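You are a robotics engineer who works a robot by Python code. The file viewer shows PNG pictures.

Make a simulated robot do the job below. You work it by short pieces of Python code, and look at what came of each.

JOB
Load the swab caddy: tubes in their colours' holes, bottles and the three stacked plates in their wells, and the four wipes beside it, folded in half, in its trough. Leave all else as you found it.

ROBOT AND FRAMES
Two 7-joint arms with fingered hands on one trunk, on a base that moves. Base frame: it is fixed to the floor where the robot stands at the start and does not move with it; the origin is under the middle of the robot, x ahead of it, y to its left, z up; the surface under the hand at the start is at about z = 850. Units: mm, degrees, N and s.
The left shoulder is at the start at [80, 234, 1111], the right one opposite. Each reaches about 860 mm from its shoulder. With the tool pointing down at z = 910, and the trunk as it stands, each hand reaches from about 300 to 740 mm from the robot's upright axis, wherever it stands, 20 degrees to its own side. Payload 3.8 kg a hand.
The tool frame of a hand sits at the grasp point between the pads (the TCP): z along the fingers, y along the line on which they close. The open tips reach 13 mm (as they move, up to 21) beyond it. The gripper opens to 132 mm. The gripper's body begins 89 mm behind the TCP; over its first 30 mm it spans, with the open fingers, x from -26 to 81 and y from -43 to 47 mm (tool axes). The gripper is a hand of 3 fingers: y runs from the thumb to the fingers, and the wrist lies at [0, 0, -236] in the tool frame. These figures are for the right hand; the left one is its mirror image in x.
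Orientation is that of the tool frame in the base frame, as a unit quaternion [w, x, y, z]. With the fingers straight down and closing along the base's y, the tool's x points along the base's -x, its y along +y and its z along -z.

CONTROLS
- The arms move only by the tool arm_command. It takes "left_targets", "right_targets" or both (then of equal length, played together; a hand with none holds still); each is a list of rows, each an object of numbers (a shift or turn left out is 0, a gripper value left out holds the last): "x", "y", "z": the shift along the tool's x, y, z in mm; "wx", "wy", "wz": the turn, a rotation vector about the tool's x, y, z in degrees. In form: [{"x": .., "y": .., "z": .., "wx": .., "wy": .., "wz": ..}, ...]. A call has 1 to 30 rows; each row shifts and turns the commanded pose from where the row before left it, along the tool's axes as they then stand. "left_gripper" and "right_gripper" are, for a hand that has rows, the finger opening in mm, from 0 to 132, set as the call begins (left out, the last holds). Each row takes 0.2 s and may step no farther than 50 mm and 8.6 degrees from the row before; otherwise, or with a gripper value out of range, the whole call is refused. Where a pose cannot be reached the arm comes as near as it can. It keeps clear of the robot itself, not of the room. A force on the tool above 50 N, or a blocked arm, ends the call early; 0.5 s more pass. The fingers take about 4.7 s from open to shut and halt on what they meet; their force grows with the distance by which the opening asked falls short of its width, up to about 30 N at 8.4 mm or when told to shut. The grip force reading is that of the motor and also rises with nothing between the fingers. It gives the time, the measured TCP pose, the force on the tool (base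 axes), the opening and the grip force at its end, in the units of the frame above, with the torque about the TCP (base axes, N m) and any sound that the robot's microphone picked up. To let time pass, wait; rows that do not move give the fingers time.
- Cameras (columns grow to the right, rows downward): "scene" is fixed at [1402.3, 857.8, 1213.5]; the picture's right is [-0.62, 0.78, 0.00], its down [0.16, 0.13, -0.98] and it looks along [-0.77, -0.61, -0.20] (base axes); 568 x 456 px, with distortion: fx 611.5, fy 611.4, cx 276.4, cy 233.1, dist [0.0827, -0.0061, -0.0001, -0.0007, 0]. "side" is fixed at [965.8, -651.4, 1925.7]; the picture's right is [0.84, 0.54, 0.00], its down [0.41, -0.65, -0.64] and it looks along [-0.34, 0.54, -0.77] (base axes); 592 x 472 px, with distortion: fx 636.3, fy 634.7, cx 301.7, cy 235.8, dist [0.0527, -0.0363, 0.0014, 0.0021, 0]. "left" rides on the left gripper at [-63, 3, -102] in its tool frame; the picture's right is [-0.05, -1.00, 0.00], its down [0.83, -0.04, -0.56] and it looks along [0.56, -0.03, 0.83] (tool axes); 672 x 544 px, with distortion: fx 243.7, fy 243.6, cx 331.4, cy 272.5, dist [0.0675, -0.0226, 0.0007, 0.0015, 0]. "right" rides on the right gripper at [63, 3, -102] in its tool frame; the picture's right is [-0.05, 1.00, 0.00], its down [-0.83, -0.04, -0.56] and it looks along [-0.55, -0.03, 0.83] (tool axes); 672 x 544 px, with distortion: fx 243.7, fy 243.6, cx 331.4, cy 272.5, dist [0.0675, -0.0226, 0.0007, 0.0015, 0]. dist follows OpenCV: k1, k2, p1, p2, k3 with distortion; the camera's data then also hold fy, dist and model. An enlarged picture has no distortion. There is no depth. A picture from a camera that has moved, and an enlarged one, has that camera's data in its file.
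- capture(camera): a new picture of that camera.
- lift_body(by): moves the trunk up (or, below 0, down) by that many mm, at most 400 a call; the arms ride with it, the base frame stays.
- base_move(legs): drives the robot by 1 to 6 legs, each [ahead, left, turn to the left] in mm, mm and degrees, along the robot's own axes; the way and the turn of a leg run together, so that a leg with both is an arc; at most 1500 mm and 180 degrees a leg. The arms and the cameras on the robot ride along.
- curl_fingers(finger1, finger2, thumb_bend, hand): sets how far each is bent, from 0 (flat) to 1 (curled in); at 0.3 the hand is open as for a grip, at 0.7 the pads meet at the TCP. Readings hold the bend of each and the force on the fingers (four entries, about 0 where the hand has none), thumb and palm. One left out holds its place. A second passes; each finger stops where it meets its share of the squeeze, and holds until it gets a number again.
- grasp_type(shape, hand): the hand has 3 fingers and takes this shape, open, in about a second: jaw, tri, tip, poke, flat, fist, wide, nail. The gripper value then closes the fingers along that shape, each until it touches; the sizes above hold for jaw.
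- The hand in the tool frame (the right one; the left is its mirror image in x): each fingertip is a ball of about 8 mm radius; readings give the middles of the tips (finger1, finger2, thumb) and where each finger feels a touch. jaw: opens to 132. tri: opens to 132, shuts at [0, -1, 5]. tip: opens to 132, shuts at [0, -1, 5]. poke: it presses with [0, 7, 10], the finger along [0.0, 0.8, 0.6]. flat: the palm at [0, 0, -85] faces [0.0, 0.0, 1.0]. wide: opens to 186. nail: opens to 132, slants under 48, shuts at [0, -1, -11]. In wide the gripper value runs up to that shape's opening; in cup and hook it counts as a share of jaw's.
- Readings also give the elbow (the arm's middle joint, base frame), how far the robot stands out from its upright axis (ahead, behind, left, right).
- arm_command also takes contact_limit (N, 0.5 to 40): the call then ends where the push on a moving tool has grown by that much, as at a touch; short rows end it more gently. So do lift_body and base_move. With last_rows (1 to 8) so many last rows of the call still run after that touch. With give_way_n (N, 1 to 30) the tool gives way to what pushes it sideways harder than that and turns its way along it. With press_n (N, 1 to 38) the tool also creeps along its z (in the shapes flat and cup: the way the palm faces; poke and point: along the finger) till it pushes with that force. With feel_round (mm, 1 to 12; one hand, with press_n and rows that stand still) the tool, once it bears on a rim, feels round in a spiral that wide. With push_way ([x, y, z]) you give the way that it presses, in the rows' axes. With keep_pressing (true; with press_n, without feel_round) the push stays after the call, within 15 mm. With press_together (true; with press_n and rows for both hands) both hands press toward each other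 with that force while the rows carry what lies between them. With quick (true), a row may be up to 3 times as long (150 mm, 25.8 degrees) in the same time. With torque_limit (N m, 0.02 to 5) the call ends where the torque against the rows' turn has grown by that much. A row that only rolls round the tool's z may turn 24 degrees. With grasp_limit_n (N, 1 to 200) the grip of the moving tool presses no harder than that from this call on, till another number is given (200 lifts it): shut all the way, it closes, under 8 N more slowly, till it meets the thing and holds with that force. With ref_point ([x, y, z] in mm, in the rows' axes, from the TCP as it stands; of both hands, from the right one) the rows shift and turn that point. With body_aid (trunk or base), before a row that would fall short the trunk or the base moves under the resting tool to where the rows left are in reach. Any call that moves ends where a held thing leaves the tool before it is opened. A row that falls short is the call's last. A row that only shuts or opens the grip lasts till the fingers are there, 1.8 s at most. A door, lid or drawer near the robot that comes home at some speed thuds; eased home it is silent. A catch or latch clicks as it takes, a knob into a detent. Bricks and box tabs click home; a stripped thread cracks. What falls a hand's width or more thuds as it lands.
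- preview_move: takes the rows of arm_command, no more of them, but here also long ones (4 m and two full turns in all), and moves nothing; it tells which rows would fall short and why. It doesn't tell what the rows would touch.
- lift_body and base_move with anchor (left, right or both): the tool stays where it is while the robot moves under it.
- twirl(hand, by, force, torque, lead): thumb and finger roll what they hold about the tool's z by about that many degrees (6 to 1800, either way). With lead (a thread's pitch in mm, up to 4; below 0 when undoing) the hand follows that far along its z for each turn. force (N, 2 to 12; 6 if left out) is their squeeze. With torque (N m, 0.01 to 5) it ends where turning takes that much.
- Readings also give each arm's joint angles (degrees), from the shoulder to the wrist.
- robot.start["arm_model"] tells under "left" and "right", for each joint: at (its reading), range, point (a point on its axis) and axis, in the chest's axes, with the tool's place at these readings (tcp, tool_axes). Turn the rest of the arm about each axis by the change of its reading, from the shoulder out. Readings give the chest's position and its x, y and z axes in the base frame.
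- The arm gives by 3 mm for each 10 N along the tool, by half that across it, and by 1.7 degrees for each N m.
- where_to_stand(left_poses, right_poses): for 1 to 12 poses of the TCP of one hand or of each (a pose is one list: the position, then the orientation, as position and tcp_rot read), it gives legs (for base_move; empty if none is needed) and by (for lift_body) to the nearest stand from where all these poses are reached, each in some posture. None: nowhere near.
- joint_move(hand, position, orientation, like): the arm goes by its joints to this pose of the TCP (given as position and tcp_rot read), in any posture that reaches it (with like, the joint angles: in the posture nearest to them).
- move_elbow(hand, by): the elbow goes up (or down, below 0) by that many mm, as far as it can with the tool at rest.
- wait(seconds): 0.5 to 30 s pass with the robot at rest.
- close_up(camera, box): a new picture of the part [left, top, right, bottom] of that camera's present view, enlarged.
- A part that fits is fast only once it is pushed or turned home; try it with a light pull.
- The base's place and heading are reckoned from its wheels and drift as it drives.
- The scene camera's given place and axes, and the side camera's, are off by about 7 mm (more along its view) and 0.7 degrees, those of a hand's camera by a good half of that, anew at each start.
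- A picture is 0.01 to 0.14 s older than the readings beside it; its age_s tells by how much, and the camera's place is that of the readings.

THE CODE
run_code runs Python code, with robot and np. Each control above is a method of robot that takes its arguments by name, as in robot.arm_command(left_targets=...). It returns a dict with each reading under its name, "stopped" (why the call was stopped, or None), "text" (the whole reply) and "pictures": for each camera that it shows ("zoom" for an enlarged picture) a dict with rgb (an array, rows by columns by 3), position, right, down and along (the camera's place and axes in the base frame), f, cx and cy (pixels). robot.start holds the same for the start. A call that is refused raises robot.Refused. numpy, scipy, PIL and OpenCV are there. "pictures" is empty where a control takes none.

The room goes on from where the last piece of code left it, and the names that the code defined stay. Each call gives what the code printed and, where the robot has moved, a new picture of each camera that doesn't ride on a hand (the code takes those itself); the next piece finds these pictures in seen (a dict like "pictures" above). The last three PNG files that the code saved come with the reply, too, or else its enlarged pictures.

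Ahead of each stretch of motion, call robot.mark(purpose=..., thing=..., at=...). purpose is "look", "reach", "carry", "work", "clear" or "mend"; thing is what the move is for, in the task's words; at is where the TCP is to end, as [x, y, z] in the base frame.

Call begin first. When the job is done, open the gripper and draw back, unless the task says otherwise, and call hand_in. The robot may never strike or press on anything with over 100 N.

Request:
begin()

```text
The code runs in /workdir/runs/start0.
t: 0.0
left_position: [402.5, 180.3, 1100.0]
left_tcp_rot: [0.001, -0.003, 1.0, 0.001]
left_force: [0.0, 0.0, 0.0]
left_wrist_torque: [0.0, 0.0, 0.0]
left_gripper_width: 131.8
left_grasp_force: 0.0
left_shape: jaw
left_bend: [0.3, 0.3, 0.3]
left_finger forces: [0.1, 0.0, 0.0, 0.0, 0.1, 0.1]
left_fingertips: [[-11.8, 74.2, 5.8], [12.1, 73.2, 4.5], [0.2, -75.0, 4.1]]
left_joint angles: [118.0, 70.8, -50.4, 111.9, -62.5, 113.1, -13.0]
left_elbow: [315.0, 435.0, 1207.1]
right_position: [436.4, -196.1, 1063.9]
right_tcp_rot: [-0.001, 0.0, 1.0, 0.001]
right_force: [0.0, 0.0, 0.0]
right_wrist_torque: [0.0, 0.0, 0.0]
right_gripper_width: 131.8
right_grasp_force: 0.1
right_shape: jaw
right_bend: [0.3, 0.3, 0.3]
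right_finger forces: [0.0, 0.0, 0.1, 0.1, 0.1, 0.0]
right_fingertips: [[11.9, 74.3, 4.7], [-12.1, 74.3, 4.6], [0.3, -75.0, 4.0]]
right_joint angles: [107.8, 68.9, -45.0, 109.3, -71.0, 114.7, 161.1]
right_elbow: [324.0, -438.9, 1166.8]
trunk travel left (down, up): [-400.0, 82.0]
robot x, y, heading: [2.2, -0.6, 0.1]
stands out: [490.0, 280.0, 500.0, 510.0]
chest position: [33.9, 0.0, 1100.4]
chest axes: [[0.9145, 0.0, -0.4046], [0.0, 1.0, 0.0], [0.4046, 0.0, 0.9145]]
at 0 s; pictures: scene, side
```

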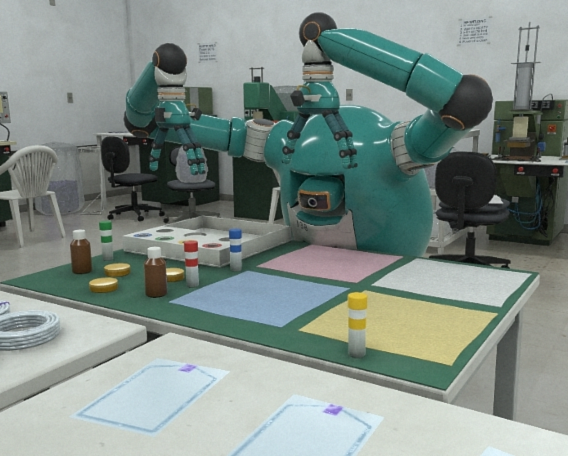

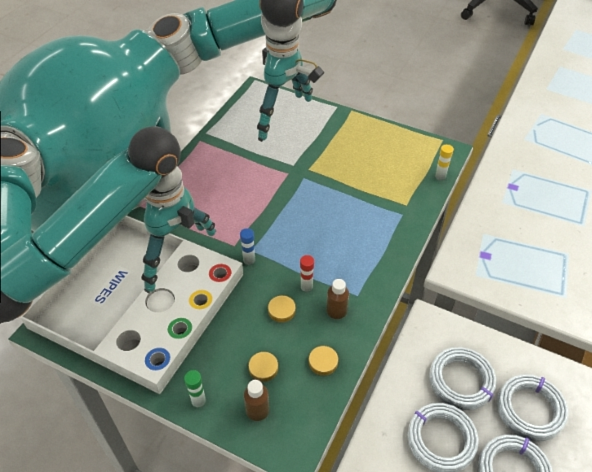

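```python
import numpy as np, cv2
from PIL import Image
print(robot.start.keys())
for k,v in robot.start['pictures'].items():
    print(k,{a:b for a,b in v.items() if a!='rgb'})
L=robot.capture(camera='left'); R=robot.capture(camera='right')
print(L['text'])
Image.fromarray(L['pictures']['left']['rgb']).resize((1344,1088),Image.LANCZOS).save('l.png')
Image.fromarray(R['pictures']['right']['rgb']).resize((1344,1088),Image.LANCZOS).save('r.png')
z=robot.close_up(camera='side',box=[0,200,300,440])
print({a:b for a,b in z['pictures']['zoom'].items() if a!='rgb'}, z['pictures']['zoom']['rgb'].shape)
Image.fromarray(z['pictures']['zoom']['rgb']).save('z.png')
print(robot.start['arm_model'])
```

```text
dict_keys(['stopped', 'text', 't', 'left_position', 'left_tcp_rot', 'left_force', 'left_wrist_torque', 'left_gripper_width', 'left_grasp_force', 'left_shape', 'left_bend', 'left_finger forces', 'left_fingertips', 'left_joint angles', 'left_elbow', 'right_position', 'right_tcp_rot', 'right_force', 'right_wrist_torque', 'right_gripper_width', 'right_grasp_force', 'right_shape', 'right_bend', 'right_finger forces', 'right_fingertips', 'right_joint angles', 'right_elbow', 'trunk travel left (down, up)', 'robot x, y, heading', 'stands out', 'chest position', 'chest axes', 'pictures', 'arm_model'])
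scene {'position': array([1402.3,  857.8, 1213.5]), 'right': array([-0.6238,  0.7816,  0.    ]), 'down': array([ 0.1586,  0.1266, -0.9792]), 'along': array([-0.7653, -0.6108, -0.203 ]), 'f': 611.5, 'cx': 276.4, 'cy': 233.1, 'fy': 611.4, 'dist': array([ 0.0827, -0.0061, -0.0001, -0.0007,  0.    ]), 'model': 'radial', 'age_s': 0.109}
right {'position': array([ 373. , -192.2, 1166.3]), 'right': array([0.0518, 0.9987, 0.0025]), 'down': array([ 0.8312, -0.0445,  0.5542]), 'along': array([ 0.5536, -0.0266, -0.8323]), 'f': 243.7, 'cx': 331.4, 'cy': 272.5, 'fy': 243.6, 'dist': array([ 0.0675, -0.0226,  0.0007,  0.0015,  0.    ]), 'model': 'radial', 'age_s': 0.099}
left {'position': array([ 466.1,  183.9, 1201.8]), 'right': array([ 0.0577, -0.9983, -0.0024]), 'down': array([-0.8315, -0.0494,  0.5532]), 'along': array([-0.5525, -0.0299, -0.833 ]), 'f': 243.7, 'cx': 331.4, 'cy': 272.5, 'fy': 243.6, 'dist': array([ 0.0675, -0.0226,  0.0007,  0.0015,  0.    ]), 'model': 'radial', 'age_s': 0.118}
side {'position': array([ 965.8, -651.4, 1925.7]), 'right': array([0.8425, 0.5387, 0.    ]), 'down': array([ 0.4137, -0.6471, -0.6404]), 'along': array([-0.3449,  0.5395, -0.7681]), 'f': 636.3, 'cx': 301.7, 'cy': 235.8, 'fy': 634.7, 'dist': array([ 0.0527, -0.0363,  0.0014,  0.0021,  0.    ]), 'model': 'radial', 'age_s': 0.116}
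taken
{'position': array([ 965.8, -651.4, 1925.7]), 'right': array([0.8425, 0.5387, 0.    ]), 'down': array([ 0.4137, -0.6471, -0.6404]), 'along': array([-0.3449,  0.5395, -0.7681]), 'f': 1265.2, 'cx': 595.3, 'cy': 71.4, 'age_s': 0.116} (476, 592, 3)
{'left': {'at': [118.02, 70.83, -50.39, 111.92, -62.49, 113.11, -12.99], 'range': [[-66.0, 170.0], [-23.0, 147.0], [-147.0, 147.0], [2.0, 144.0], [-164.0, 164.0], [-115.0, 115.0], [-172.0, 172.0]], 'point': [[20.0, 173.9, 0.0], [38.0, 234.0, 28.6], [88.6, 300.5, 77.4], [214.1, 435.2, 211.3], [234.5, 361.2, 274.9], [241.6, 179.9, 364.7], [263.9, 180.0, 314.4]], 'axis': [[0.0, -0.9553, -0.2955], [-0.4698, -0.2609, 0.8434], [-0.5233, -0.6871, -0.504], [0.8152, -0.2313, -0.531], [-0.0349, 0.8955, -0.4437], [0.8893, 0.2304, 0.395], [-0.4056, -0.0013, 0.914]], 'slides': [False, False, False, False, False, False, False], 'tcp': [337.4, 180.2, 148.7], 'tool_axes': [[-0.914, -0.0058, -0.4056], [-0.0058, 1.0, -0.0012], [0.4056, 0.0013, -0.914]]}, 'right': {'at': [107.77, 68.94, -44.97, 109.33, -70.99, 114.68, 161.15], 'range': [[-66.0, 170.0], [-23.0, 147.0], [-147.0, 147.0], [2.0, 144.0], [-164.0, 164.0], [-115.0, 115.0], [-172.0, 172.0]], 'point': [[20.0, -173.9, 0.0], [39.4, -235.0, 25.4], [96.4, -302.2, 65.3], [238.7, -439.2, 178.4], [267.8, -370.2, 244.3], [288.0, -196.3, 345.8], [310.2, -196.2, 295.5]], 'axis': [[0.0, -0.9553, 0.2955], [0.3052, -0.2814, -0.9098], [0.5895, -0.6945, 0.4126], [-0.7448, -0.2696, 0.6104], [0.0999, 0.8594, 0.5015], [-0.8664, 0.323, -0.3809], [0.4029, 0.0014, -0.9153]], 'slides': [False, False, False, False, False, False, False], 'tcp': [383.2, -196.0, 129.5], 'tool_axes': [[-0.9153, -0.0002, -0.4029], [-0.0007, 1.0, 0.0012], [0.4029, 0.0014, -0.9153]]}}
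at 0 s; pictures: l.png, r.png, z.png
```

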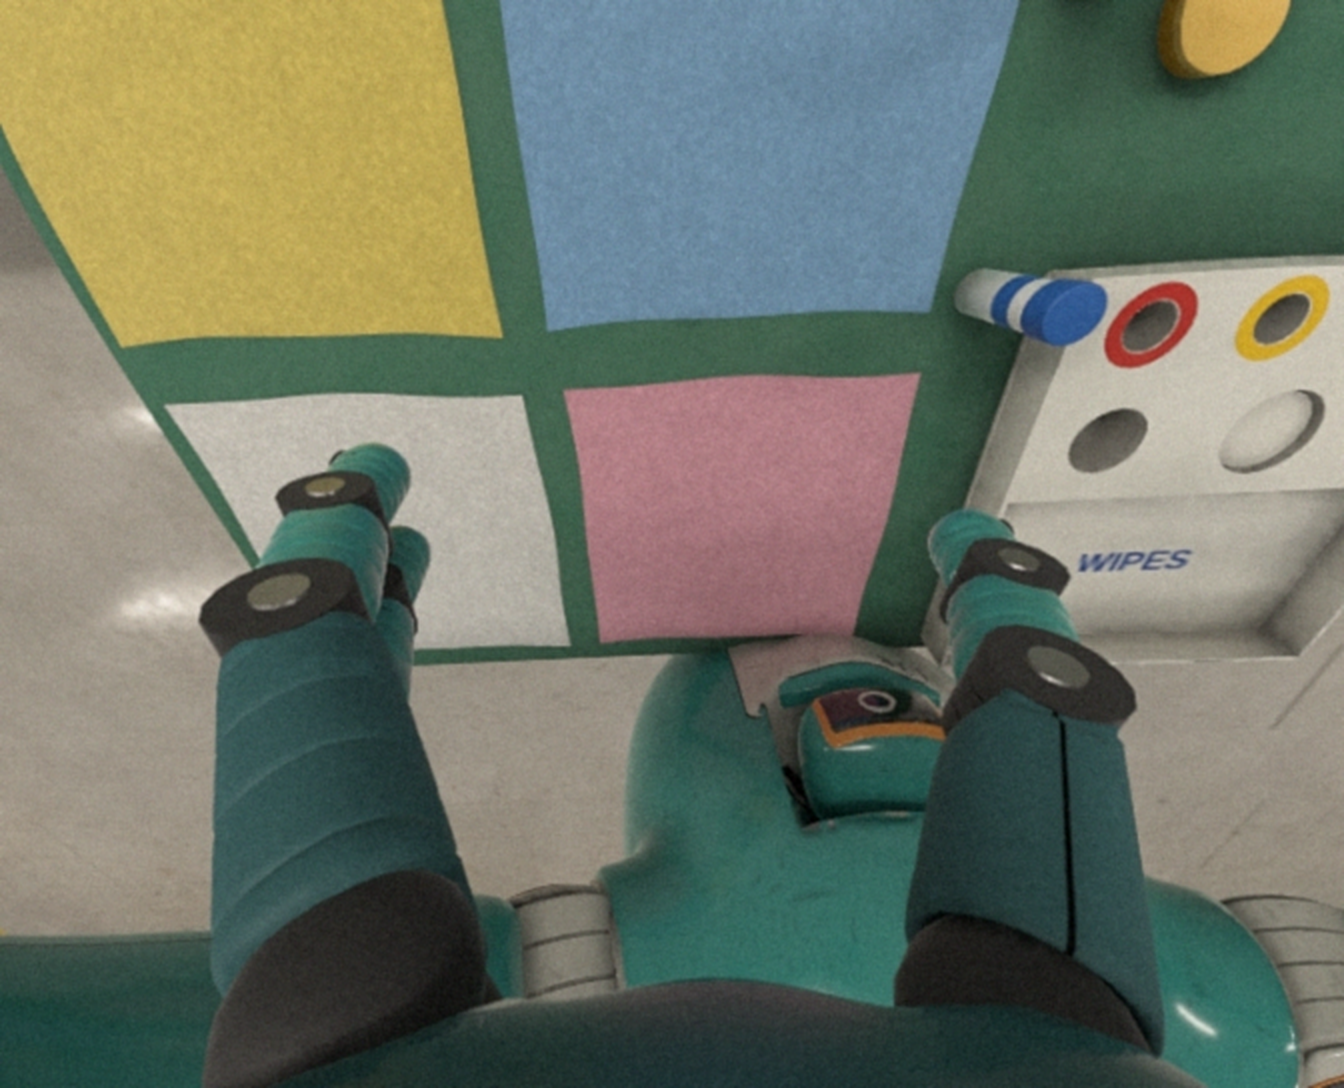

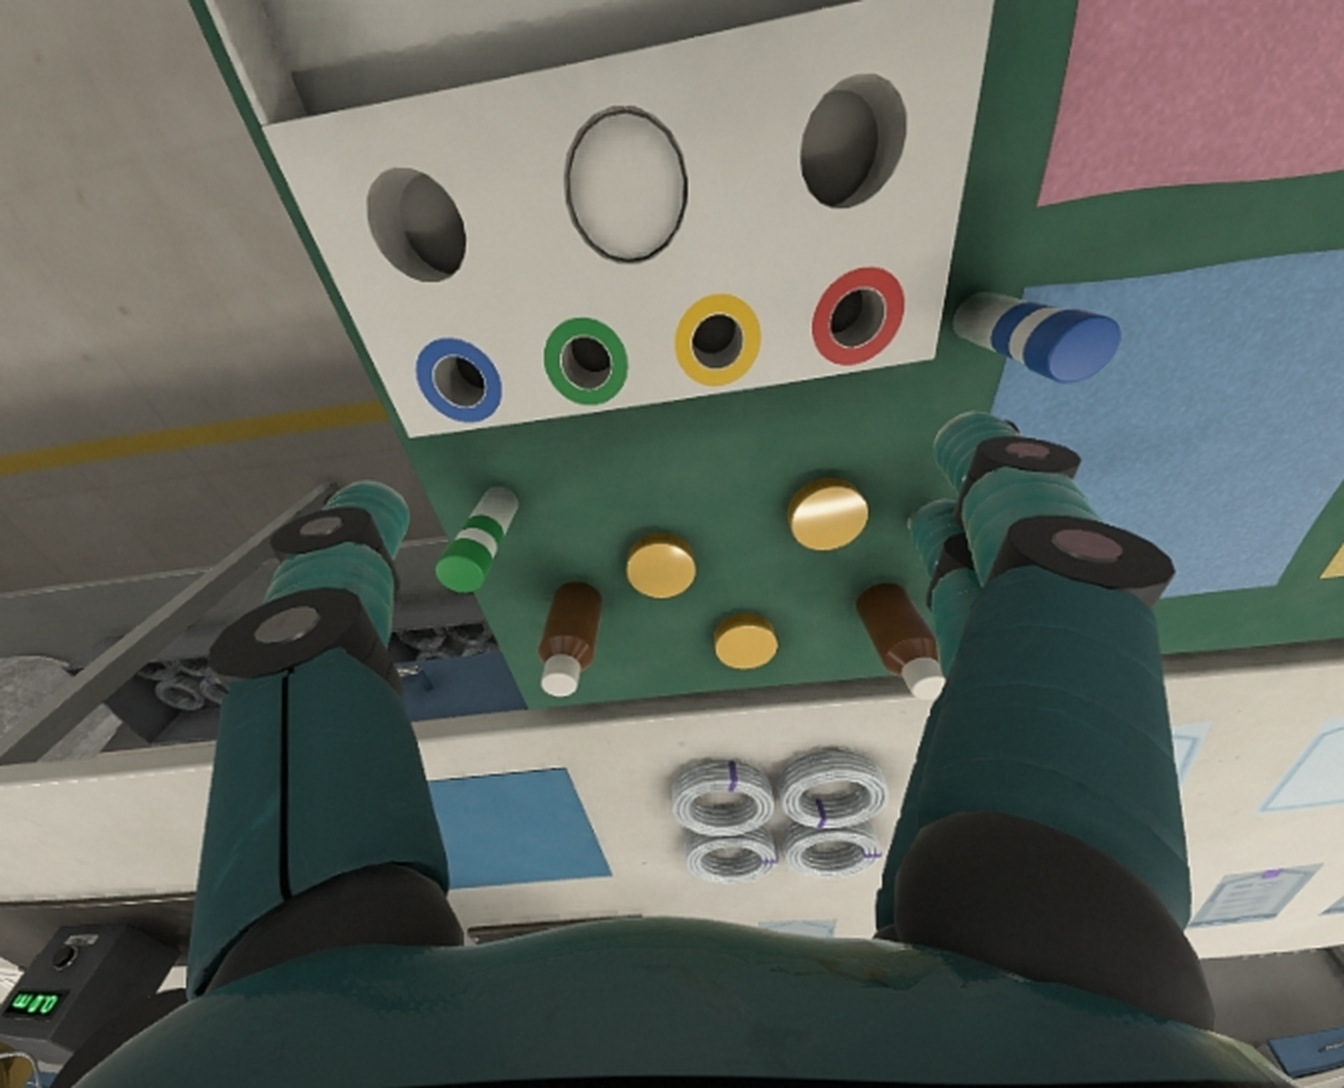

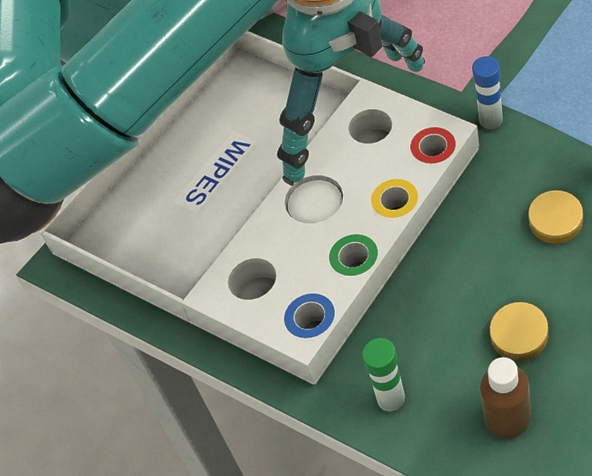

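```python
import pickle
def ray(p,u,v):
    f=p['f']; fy=p.get('fy',f)
    if 'dist' in p:
        K=np.array([[f,0,p['cx']],[0,fy,p['cy']],[0,0,1.]])
        x,y=cv2.undistortPoints(np.array([[[u,v]]],float),K,np.array(p['dist'],float))[0,0]
    else:
        x=(u-p['cx'])/f; y=(v-p['cy'])/fy
    d=np.array(p['right'])*x+np.array(p['down'])*y+np.array(p['along'])
    return np.array(p['position'],float), d/np.linalg.norm(d)
def onz(p,u,v,z):
    o,d=ray(p,u,v); return o+d*(z-o[2])/d[2]
def proj(p,P):
    P=np.atleast_2d(np.array(P,float))-np.array(p['position'])
    c=np.stack([P@np.array(p['right']),P@np.array(p['down']),P@np.array(p['along'])],1)
    f=p['f']; fy=p.get('fy',f)
    K=np.array([[f,0,p['cx']],[0,fy,p['cy']],[0,0,1.]])
    uv,_=cv2.projectPoints(c,np.zeros(3),np.zeros(3),K,np.array(p.get('dist',np.zeros(5)),float))
    return uv[:,0,:]
def tri(*obs):
    A=np.zeros((3,3));b=np.zeros(3);rs=[]
    for p,u,v in obs:
        o,d=ray(p,u,v); M=np.eye(3)-np.outer(d,d); A+=M;b+=M@o; rs.append((o,d))
    X=np.linalg.solve(A,b)
    return X,[round(float(np.linalg.norm(np.cross(X-o,d))),1) for o,d in rs]
def zoom(cam,box,name=None,s=2):
    p=robot.close_up(camera=cam,box=box)['pictures']['zoom']
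    if name: 
        im=Image.fromarray(p['rgb']); im.resize((im.width*s,im.height*s),Image.LANCZOS).save(name)
    return p
def ortho(p,x0,x1,y0,y1,z,res=1.0,name=None,grid=50):
    # top view: image up = +x, image left = +y
    xs=np.arange(x1,x0,-res); ys=np.arange(y1,y0,-res)
    X,Y=np.meshgrid(xs,ys,indexing='ij')
    P=np.stack([X.ravel(),Y.ravel(),np.full(X.size,z)],1)
    uv=proj(p,P).reshape(X.shape+(2,)).astype(np.float32)
    im=cv2.remap(p['rgb'],uv[...,0],uv[...,1],cv2.INTER_CUBIC)
    im=np.ascontiguousarray(im)
    if grid:
        ov=im.copy()
        for x in np.arange(np.ceil(x0/grid)*grid,x1,grid):
            r=int(round((x1-x)/res)); cv2.line(ov,(0,r),(im.shape[1],r),(255,0,255),1); cv2.putText(im,str(int(x)),(2,r-2),0,0.4,(255,255,0),1); cv2.putText(ov,str(int(x)),(2,r-2),0,0.4,(255,255,0),1)
        for y in np.arange(np.ceil(y0/grid)*grid,y1,grid):
            c=int(round((y1-y)/res)); cv2.line(ov,(c,0),(c,im.shape[0]),(255,0,255),1); cv2.putText(im,str(int(y)),(c+2,12),0,0.4,(255,255,0),1);cv2.putText(ov,str(int(y)),(c+2,12),0,0.4,(255,255,0),1)
        im=cv2.addWeighted(im,0.65,ov,0.35,0)
    if name: Image.fromarray(im).save(name)
    return im
S0=robot.start['pictures']['side']; C0=robot.start['pictures']['scene']; L0=L['pictures']['left']; R0=R['pictures']['right']
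ortho(S0,150,850,-500,650,850,0.8,'o1.png')
ortho(L0,150,700,-500,650,850,0.8,'o2.png')
ortho(R0,250,850,-500,300,850,0.8,'o3.png');
```

```text
at 0 s; pictures: o1.png, o2.png, o3.png
```

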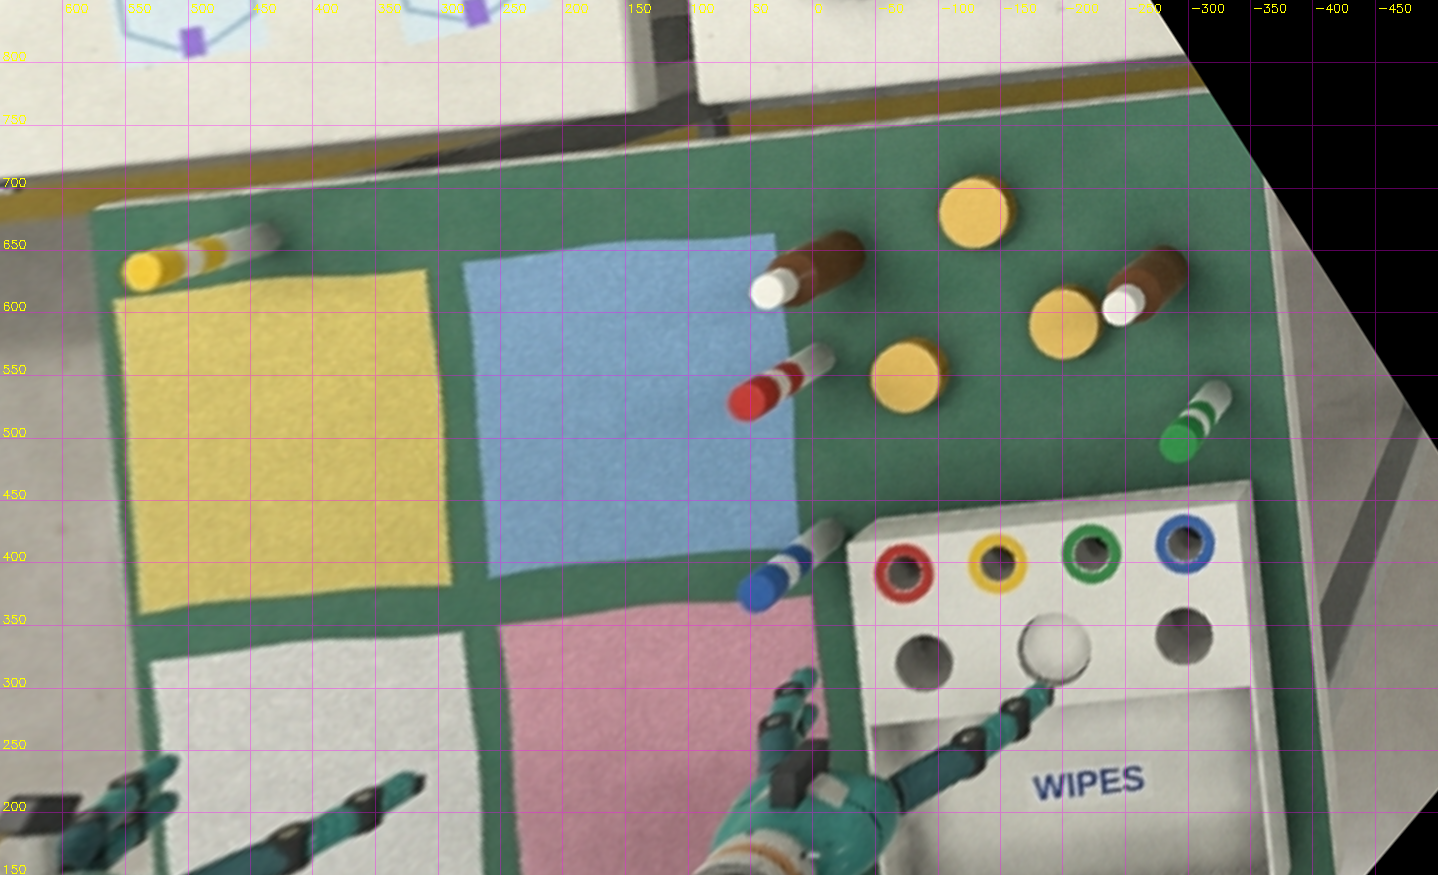

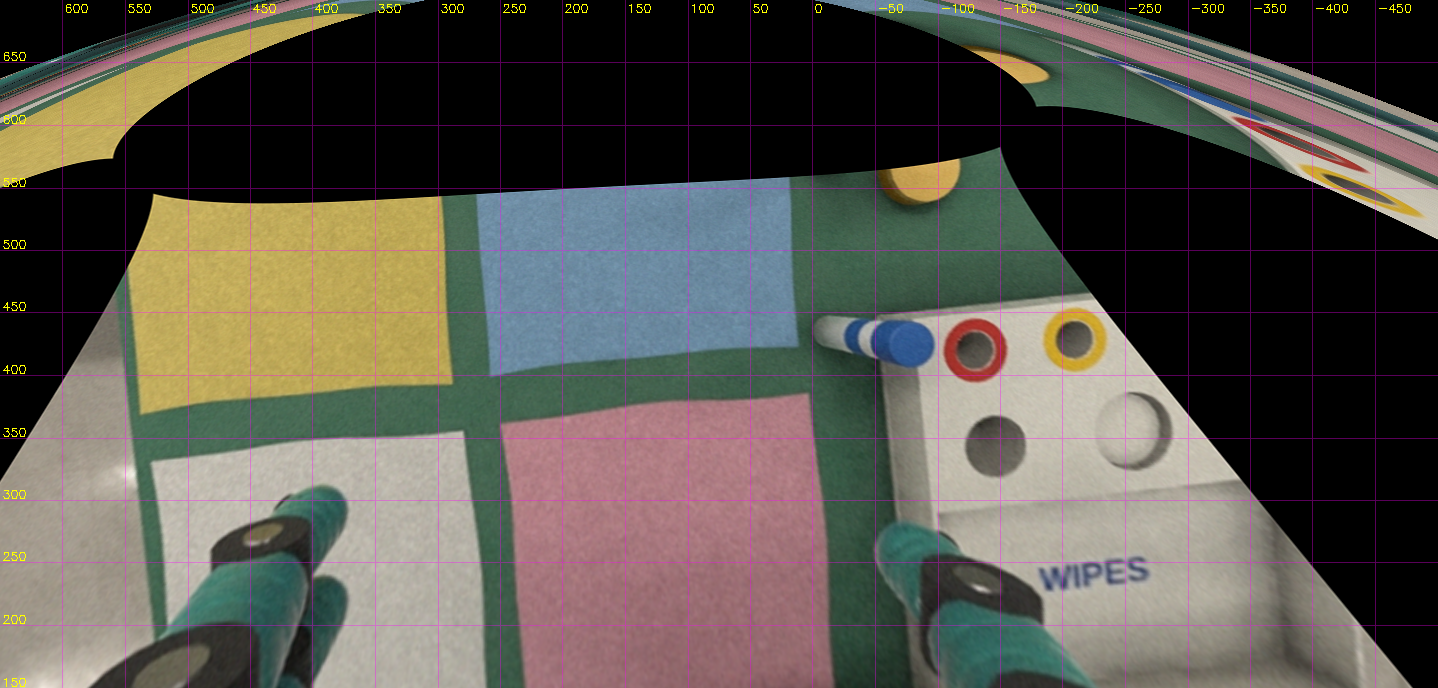

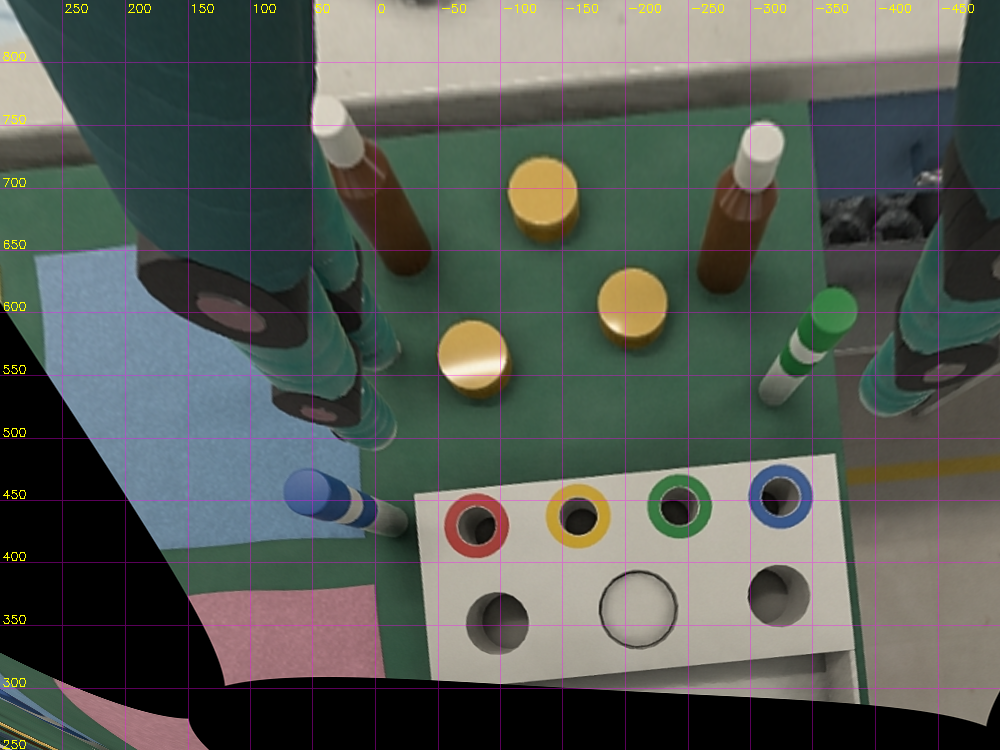

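```python
zc1=zoom('scene',[55,205,205,325],'a.png')
zc2=zoom('scene',[170,200,320,320],'b.png')
zc3=zoom('scene',[290,240,540,400],'c.png')
```

```text
at 0 s; pictures: a.png, b.png, c.png
```

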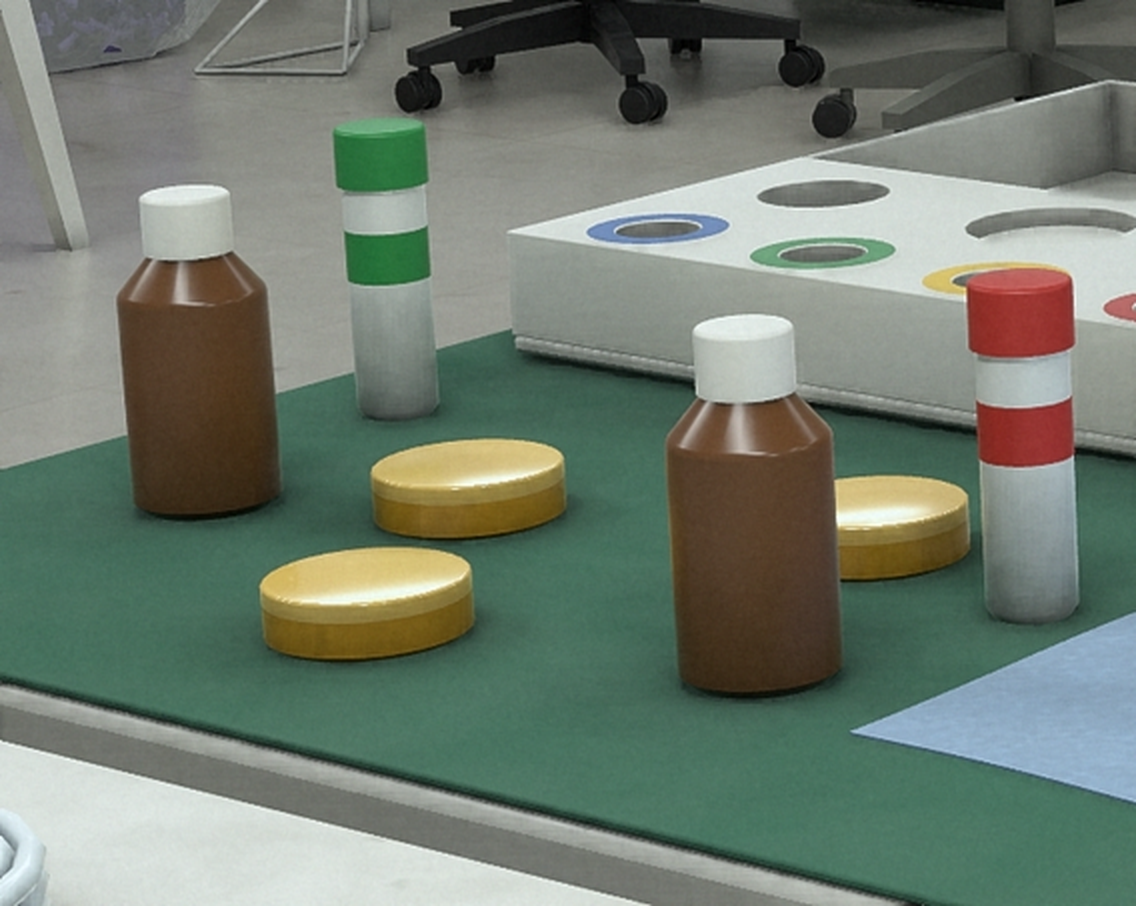

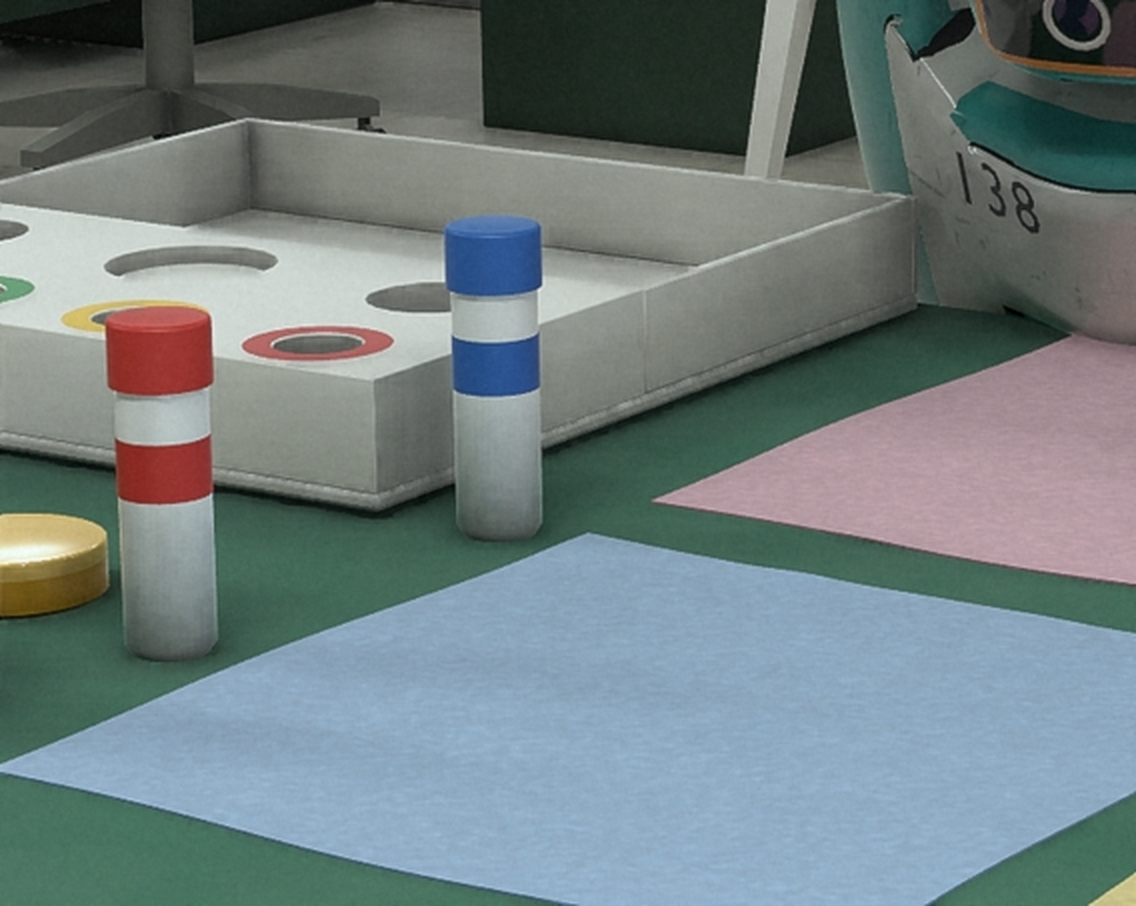

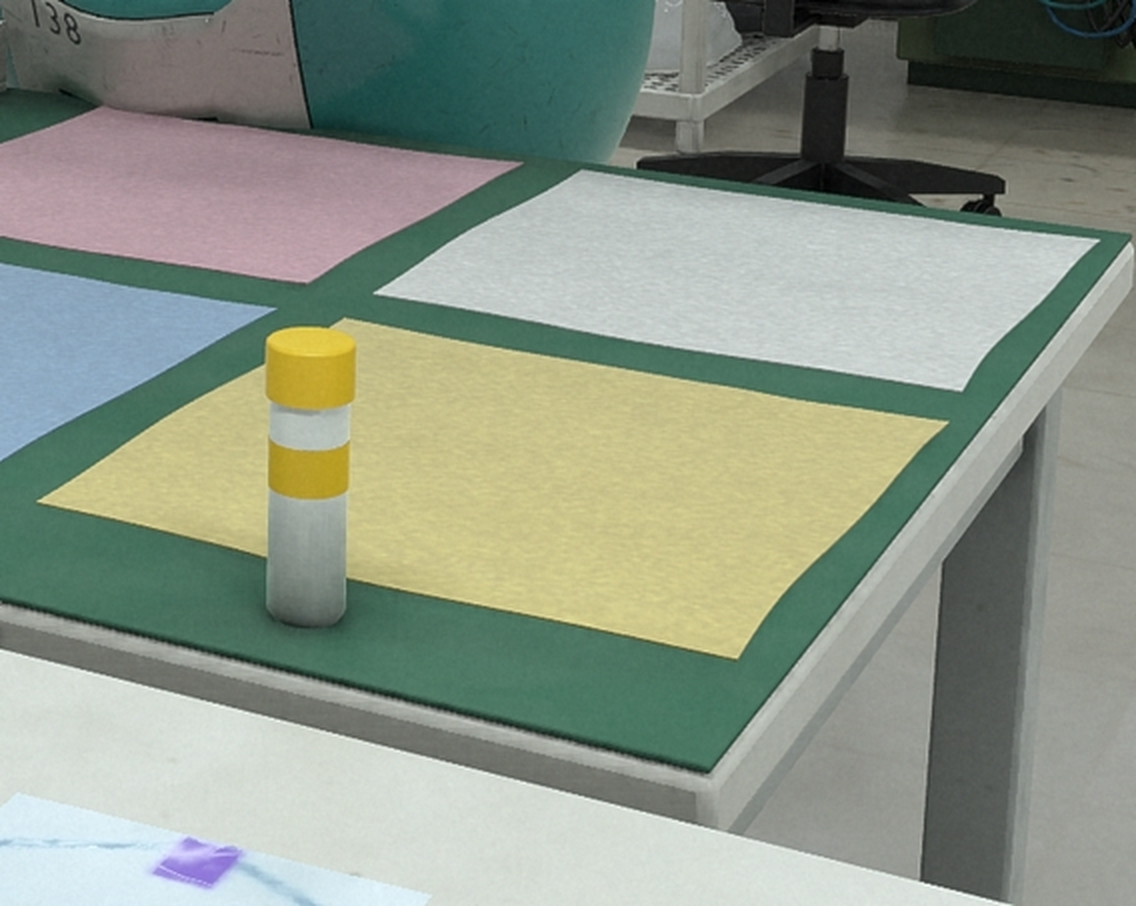

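```python
zs1=zoom('side',[100,215,300,415],'a.png')
zs2=zoom('side',[220,240,400,440],'b.png')
zs3=zoom('side',[170,60,480,310],'c.png')
for z in (zs1,zs2,zs3): print(z['rgb'].shape)
```

```text
(476, 592, 3)
(476, 592, 3)
(476, 592, 3)
at 0 s; pictures: a.png, b.png, c.png
```

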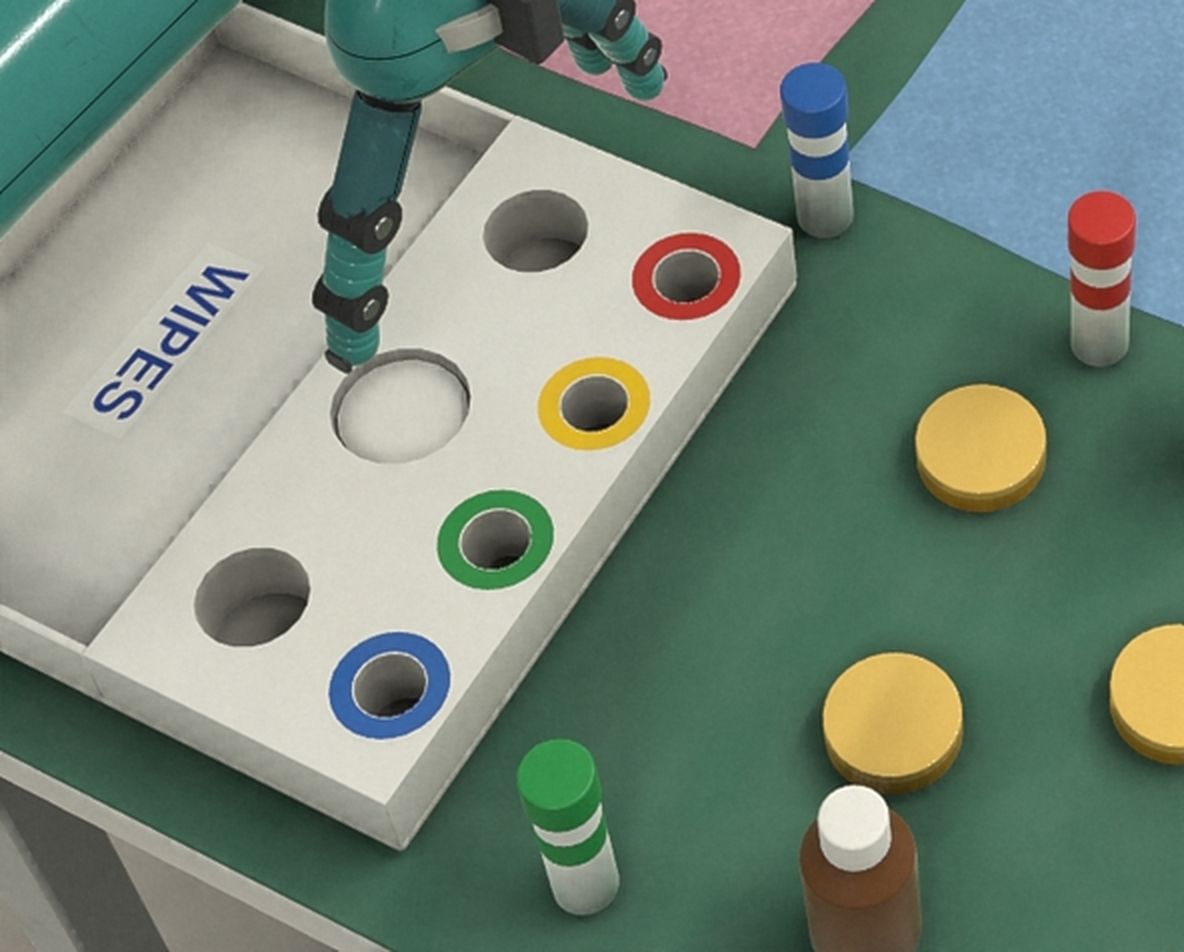

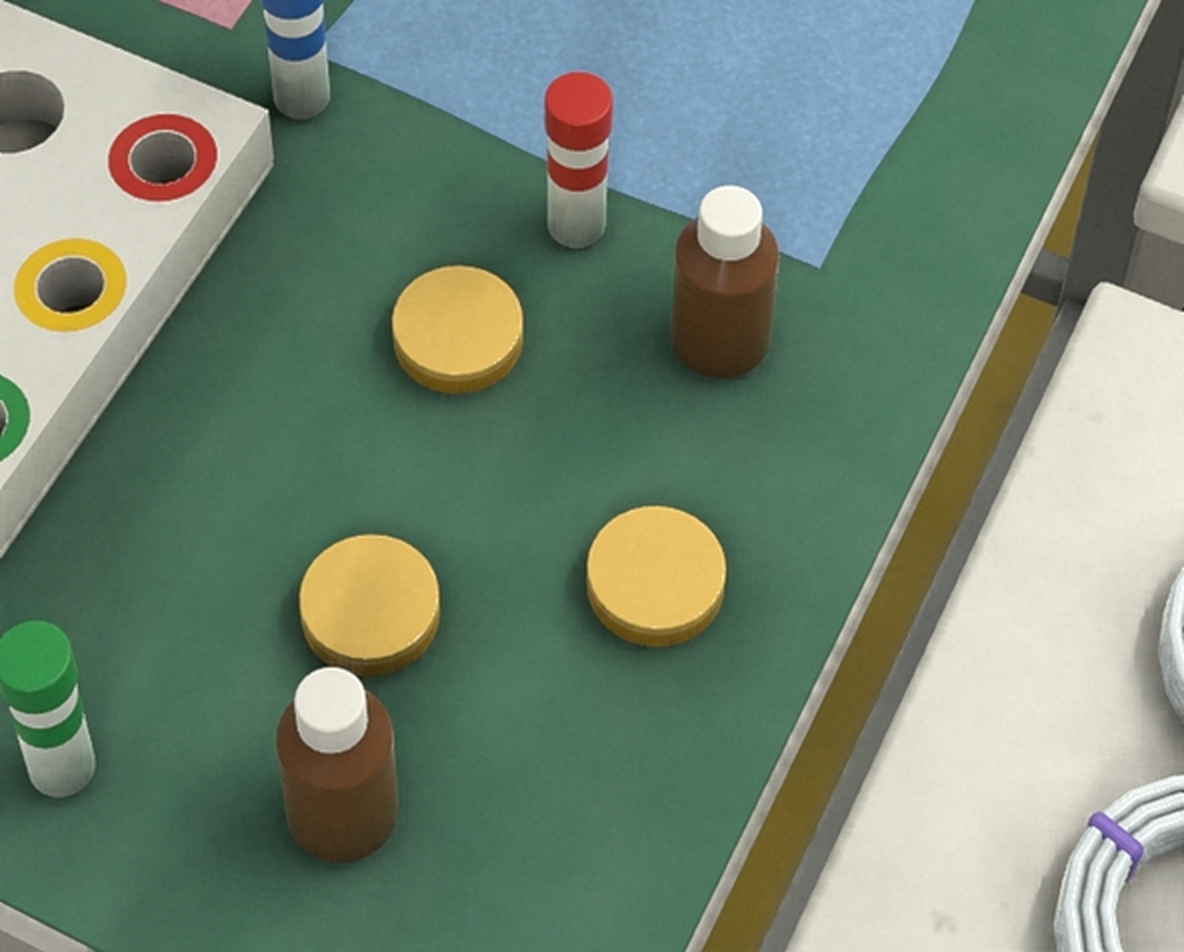

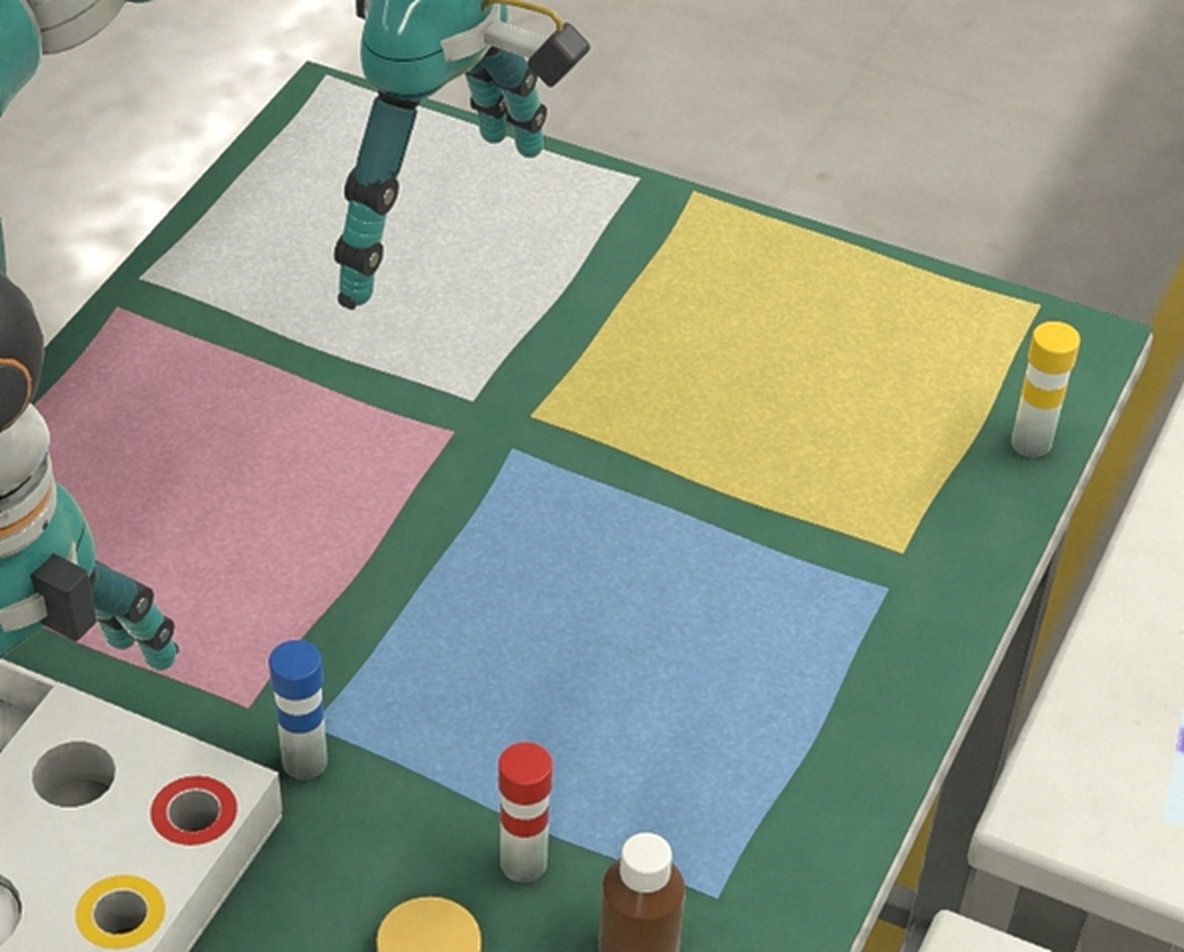

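```python
from scipy.optimize import least_squares
from scipy.spatial.transform import Rotation as Rot
OBS=[]
def add(cam,p,d,s=2):
    for k,(U,V) in d.items(): OBS.append((cam,p,k,(U+.5)/s-.5,(V+.5)/s-.5))
add('L',L0,dict(Ynl=(119,347),Ynr=(502,337),Bnl=(548,331),Bnr=(931,311),Wfl=(164,405),Wfr=(523,395),Pfl=(565,391),Pfr=(920,373),Wnr=(570,645),Pnl=(600,642),hred=(1151,324),hyel=(1282,318),hw1=(1108,440),hpl=(1272,431),tblue=(1067,312),cdl=(1005,504)))
add('R',R0,dict(Pfr=(1038,207),Bnr=(1025,288),hred=(858,316),hyel=(718,340),hgrn=(586,361),hblu=(459,380),hw1=(853,141),hpl=(626,185),hw2=(417,224),cfl=(934,358),cfr=(410,437),cdr=(263,125),pA=(828,513),pB=(661,566),pC=(745,641),tblue=(1083,346),tgrn=(460,571),b2=(560,682),b1=(927,684),Bfl=(1277,585)))
add('S',zs1,dict(hred=(686,276),hyel=(594,403),hgrn=(495,539),hblu=(389,685),hw1=(535,230),hpl=(400,405),hw2=(252,597),cfl=(792,228),cfr=(386,803),cdr=(86,652),cdl=(514,118),Pfr=(753,148),tblue=(813,86),tred=(1102,215),tgrn=(557,768),b2=(853,812),pA=(981,439),pB=(893,715),cnl=(243,3)))
add('S',zs2,dict(pA=(457,321),pB=(370,597),pC=(656,567),b1=(730,209),b2=(330,696),tred=(578,95),Bfr=(820,268)))
add('S',zs3,dict(Wnl=(326,76),Wfl=(640,178),Wfr=(473,401),Wnr=(139,278),Ynl=(694,191),Yfl=(1040,305),Yfr=(904,552),Ynr=(531,416),Pnl=(118,307),Pfl=(454,432),Pfr=(248,708),Bnl=(513,449),Bfl=(888,589),Bfr=(718,898),tyel=(1055,339),tblue=(296,659),Tnl=(308,62),Tfl=(1150,326)))
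add('S',zs1,{})
add('C',zc1,dict(tgrn=(379,127),b2=(184,194),b1=(743,325),tred=(1020,281),pB=(467,464),pC=(365,576),hblu=(657,229),hgrn=(822,253),hw2=(823,193),cfr=(508,233),Bfr=(851,733)))
add('C',zc2,dict(tblue=(492,226),tred=(159,319),hred=(318,343),hpl=(191,264),cfl=(375,379),cdl=(643,288),cnl=(912,196),cnr=(247,119),Pfr=(652,501),Bnr=(589,533)))
add('C',zc3,dict(tyel=(310,341),Yfr=(37,501),Yfl=(738,658),Ynl=(950,422),Ynr=(345,318),Wfl=(964,390),Wnl=(1100,240),Wnr=(582,170),Wfr=(373,293),Pnl=(524,163),Pfl=(309,282),Pnr=(104,107),Bnl=(278,309),Tfl=(710,772),Tnl=(1131,234)))
add('L',L0,dict(cnr=(1300,657)))
def corr(p,c):
    q=dict(p); Rm=Rot.from_rotvec(np.radians(c[3:6])).as_matrix()
    q['position']=np.array(p['position'])+c[:3]
    for k in('right','down','along'): q[k]=Rm@np.array(p[k])
    return q
def bundle(OBS,cams,sig):
    names=sorted({o[2] for o in OBS}); X0=[]
    for n in names:
        ob=[(o[1],o[3],o[4]) for o in OBS if o[2]==n]
        X0.append(tri(*ob)[0] if len({o[0] for o in OBS if o[2]==n})>1 else onz(*ob[0],850))
    rays=[ray(o[1],o[3],o[4]) for o in OBS]
    def f(v,rep=False):
        cc={c:v[6*i:6*i+6] for i,c in enumerate(cams)}; n0=6*len(cams)
        zt,zd=v[n0:n0+2]; X=dict(zip(names,v[n0+2:].reshape(-1,3))); r=[]
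        RM={c:Rot.from_rotvec(np.radians(cc[c][3:])).as_matrix() for c in cams}
        for o,(oo,d) in zip(OBS,rays):
            w=X[o[2]]-(oo+cc[o[0]][:3]); e=np.cross(w/np.linalg.norm(w),RM[o[0]]@d)*o[1]['f']/0.7
            r.extend(e)
            if rep and np.linalg.norm(e)>2: print('res',o[0],o[2],np.linalg.norm(e).round(1))
        for c in cams: r.extend(cc[c][:3]/sig[c][0]); r.extend(cc[c][3:]/sig[c][1])
        for n in names:
            if n[0] in 'YBWP': r.append((X[n][2]-zt)/0.5)
            if n[0] in 'hc': r.append((X[n][2]-zd)/0.3)
        r.append((zt-851)/3)
        return np.array(r)
    v0=np.concatenate([np.zeros(6*len(cams)),[851,895],np.ravel(X0)])
    s=least_squares(f,v0,loss='soft_l1'); f(s.x,True); v=s.x;n0=6*len(cams)
    return {c:v[6*i:6*i+6] for i,c in enumerate(cams)},v[n0:n0+2],dict(zip(names,v[n0+2:].reshape(-1,3)))
np.set_printoptions(precision=1,suppress=True,linewidth=150)
CC,zz,PT=bundle(OBS,['L','R','S','C'],dict(L=(3.5,.35),R=(3.5,.35),S=(5,.45),C=(5,.45)))
for c in CC: print(c,np.round(CC[c],2).tolist())
print(zz)
for n in PT: print(n,PT[n])
```

```text
res L tblue 2.8
res R pB 2.0
res R pC 2.4
res S cnl 10.8
res C cnl 5.8
L [0.97, 0.27, 0.93, -0.42, 0.07, -0.41]
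R [-1.02, -1.13, 4.44, -0.33, -0.79, 0.23]
S [2.66, -0.56, -8.77, 0.09, -0.0, -0.26]
C [-2.55, 2.47, 0.28, -0.12, -0.77, -0.44]
[849.7 891.8]
Bfl [649.9 276.  849.7]
Bfr [672.3  29.2 849.4]
Bnl [400.2 256.2 849.5]
Bnr [422.8   8.7 849.8]
Pfl [361.3 248.2 849.9]
Pfr [384.3   0.3 849.6]
Pnl [112.5 227.7 849.7]
Pnr [135.9 -18.6 849.7]
Tfl [690.8 575.7 846. ]
Tnl [ 62.7 512.8 848.3]
Wfl [334.  526.5 849.7]
Wfr [356.7 277.9 849.7]
Wnl [ 84.4 505.  849.5]
Wnr [107.  257.5 849.7]
Yfl [621.7 554.7 849.6]
Yfr [644.7 307.1 849.8]
Ynl [372.6 534.3 849.6]
Ynr [394.8 286.3 849.7]
b1 [654.3 -24.4 941.3]
b2 [ 641.5 -279.5  941.5]
cdl [307.6 -67.2 891.6]
cdr [ 338.8 -362.4  891.8]
cfl [446.9 -52.  891.8]
cfr [ 476.8 -349.1  891.7]
cnl [154.3 -75.7 891.9]
cnr [ 172.  -377.8  891.8]
hblu [ 445.9 -311.3  891.8]
hgrn [ 438.8 -239.7  891.8]
hpl [ 365.5 -210.8  891.6]
hred [424.4 -96.7 891.9]
hw1 [ 355.5 -111.6  891.8]
hw2 [ 375.6 -310.1  891.8]
hyel [ 431.5 -167.9  891.8]
pA [561.7 -81.8 860.4]
pB [ 604.3 -207.6  864.2]
pC [ 691.  -137.6  864.3]
tblue [435.  -14.7 939.9]
tgrn [ 542.9 -321.5  940.4]
tred [574.   -7.7 939.9]
tyel [670.3 431.1 939.4]
at 0 s; pictures: none, as the robot has not moved
```

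```python
def Z(cam,P,half,name=None,s=2):
    base={'side':S0,'scene':C0}[cam]; c=CC['S' if cam=='side' else 'C']
    pc=corr(base,c); u,v=proj(pc,P)[0]; d=np.linalg.norm(np.array(P)-pc['position'])
    h=max(half*base['f']/d,8); a=592/476
    p=zoom(cam,[int(u-h*a),int(v-h),int(u+h*a),int(v+h)],name,s)
    return corr(p,c)
za=Z('side',[395,-150,892],105); zb=Z('side',[405,-280,892],105)
ia=ortho(za,310,470,-250,-50,891.8,0.2,'a.png',10); ib=ortho(zb,320,490,-370,-170,891.8,0.2,'b.png',10)
zp=Z('side',[620,-140,864],120); ortho(zp,520,730,-250,-40,864,0.2,'c.png',10);
```

```text
at 0 s; pictures: a.png, b.png, c.png
```

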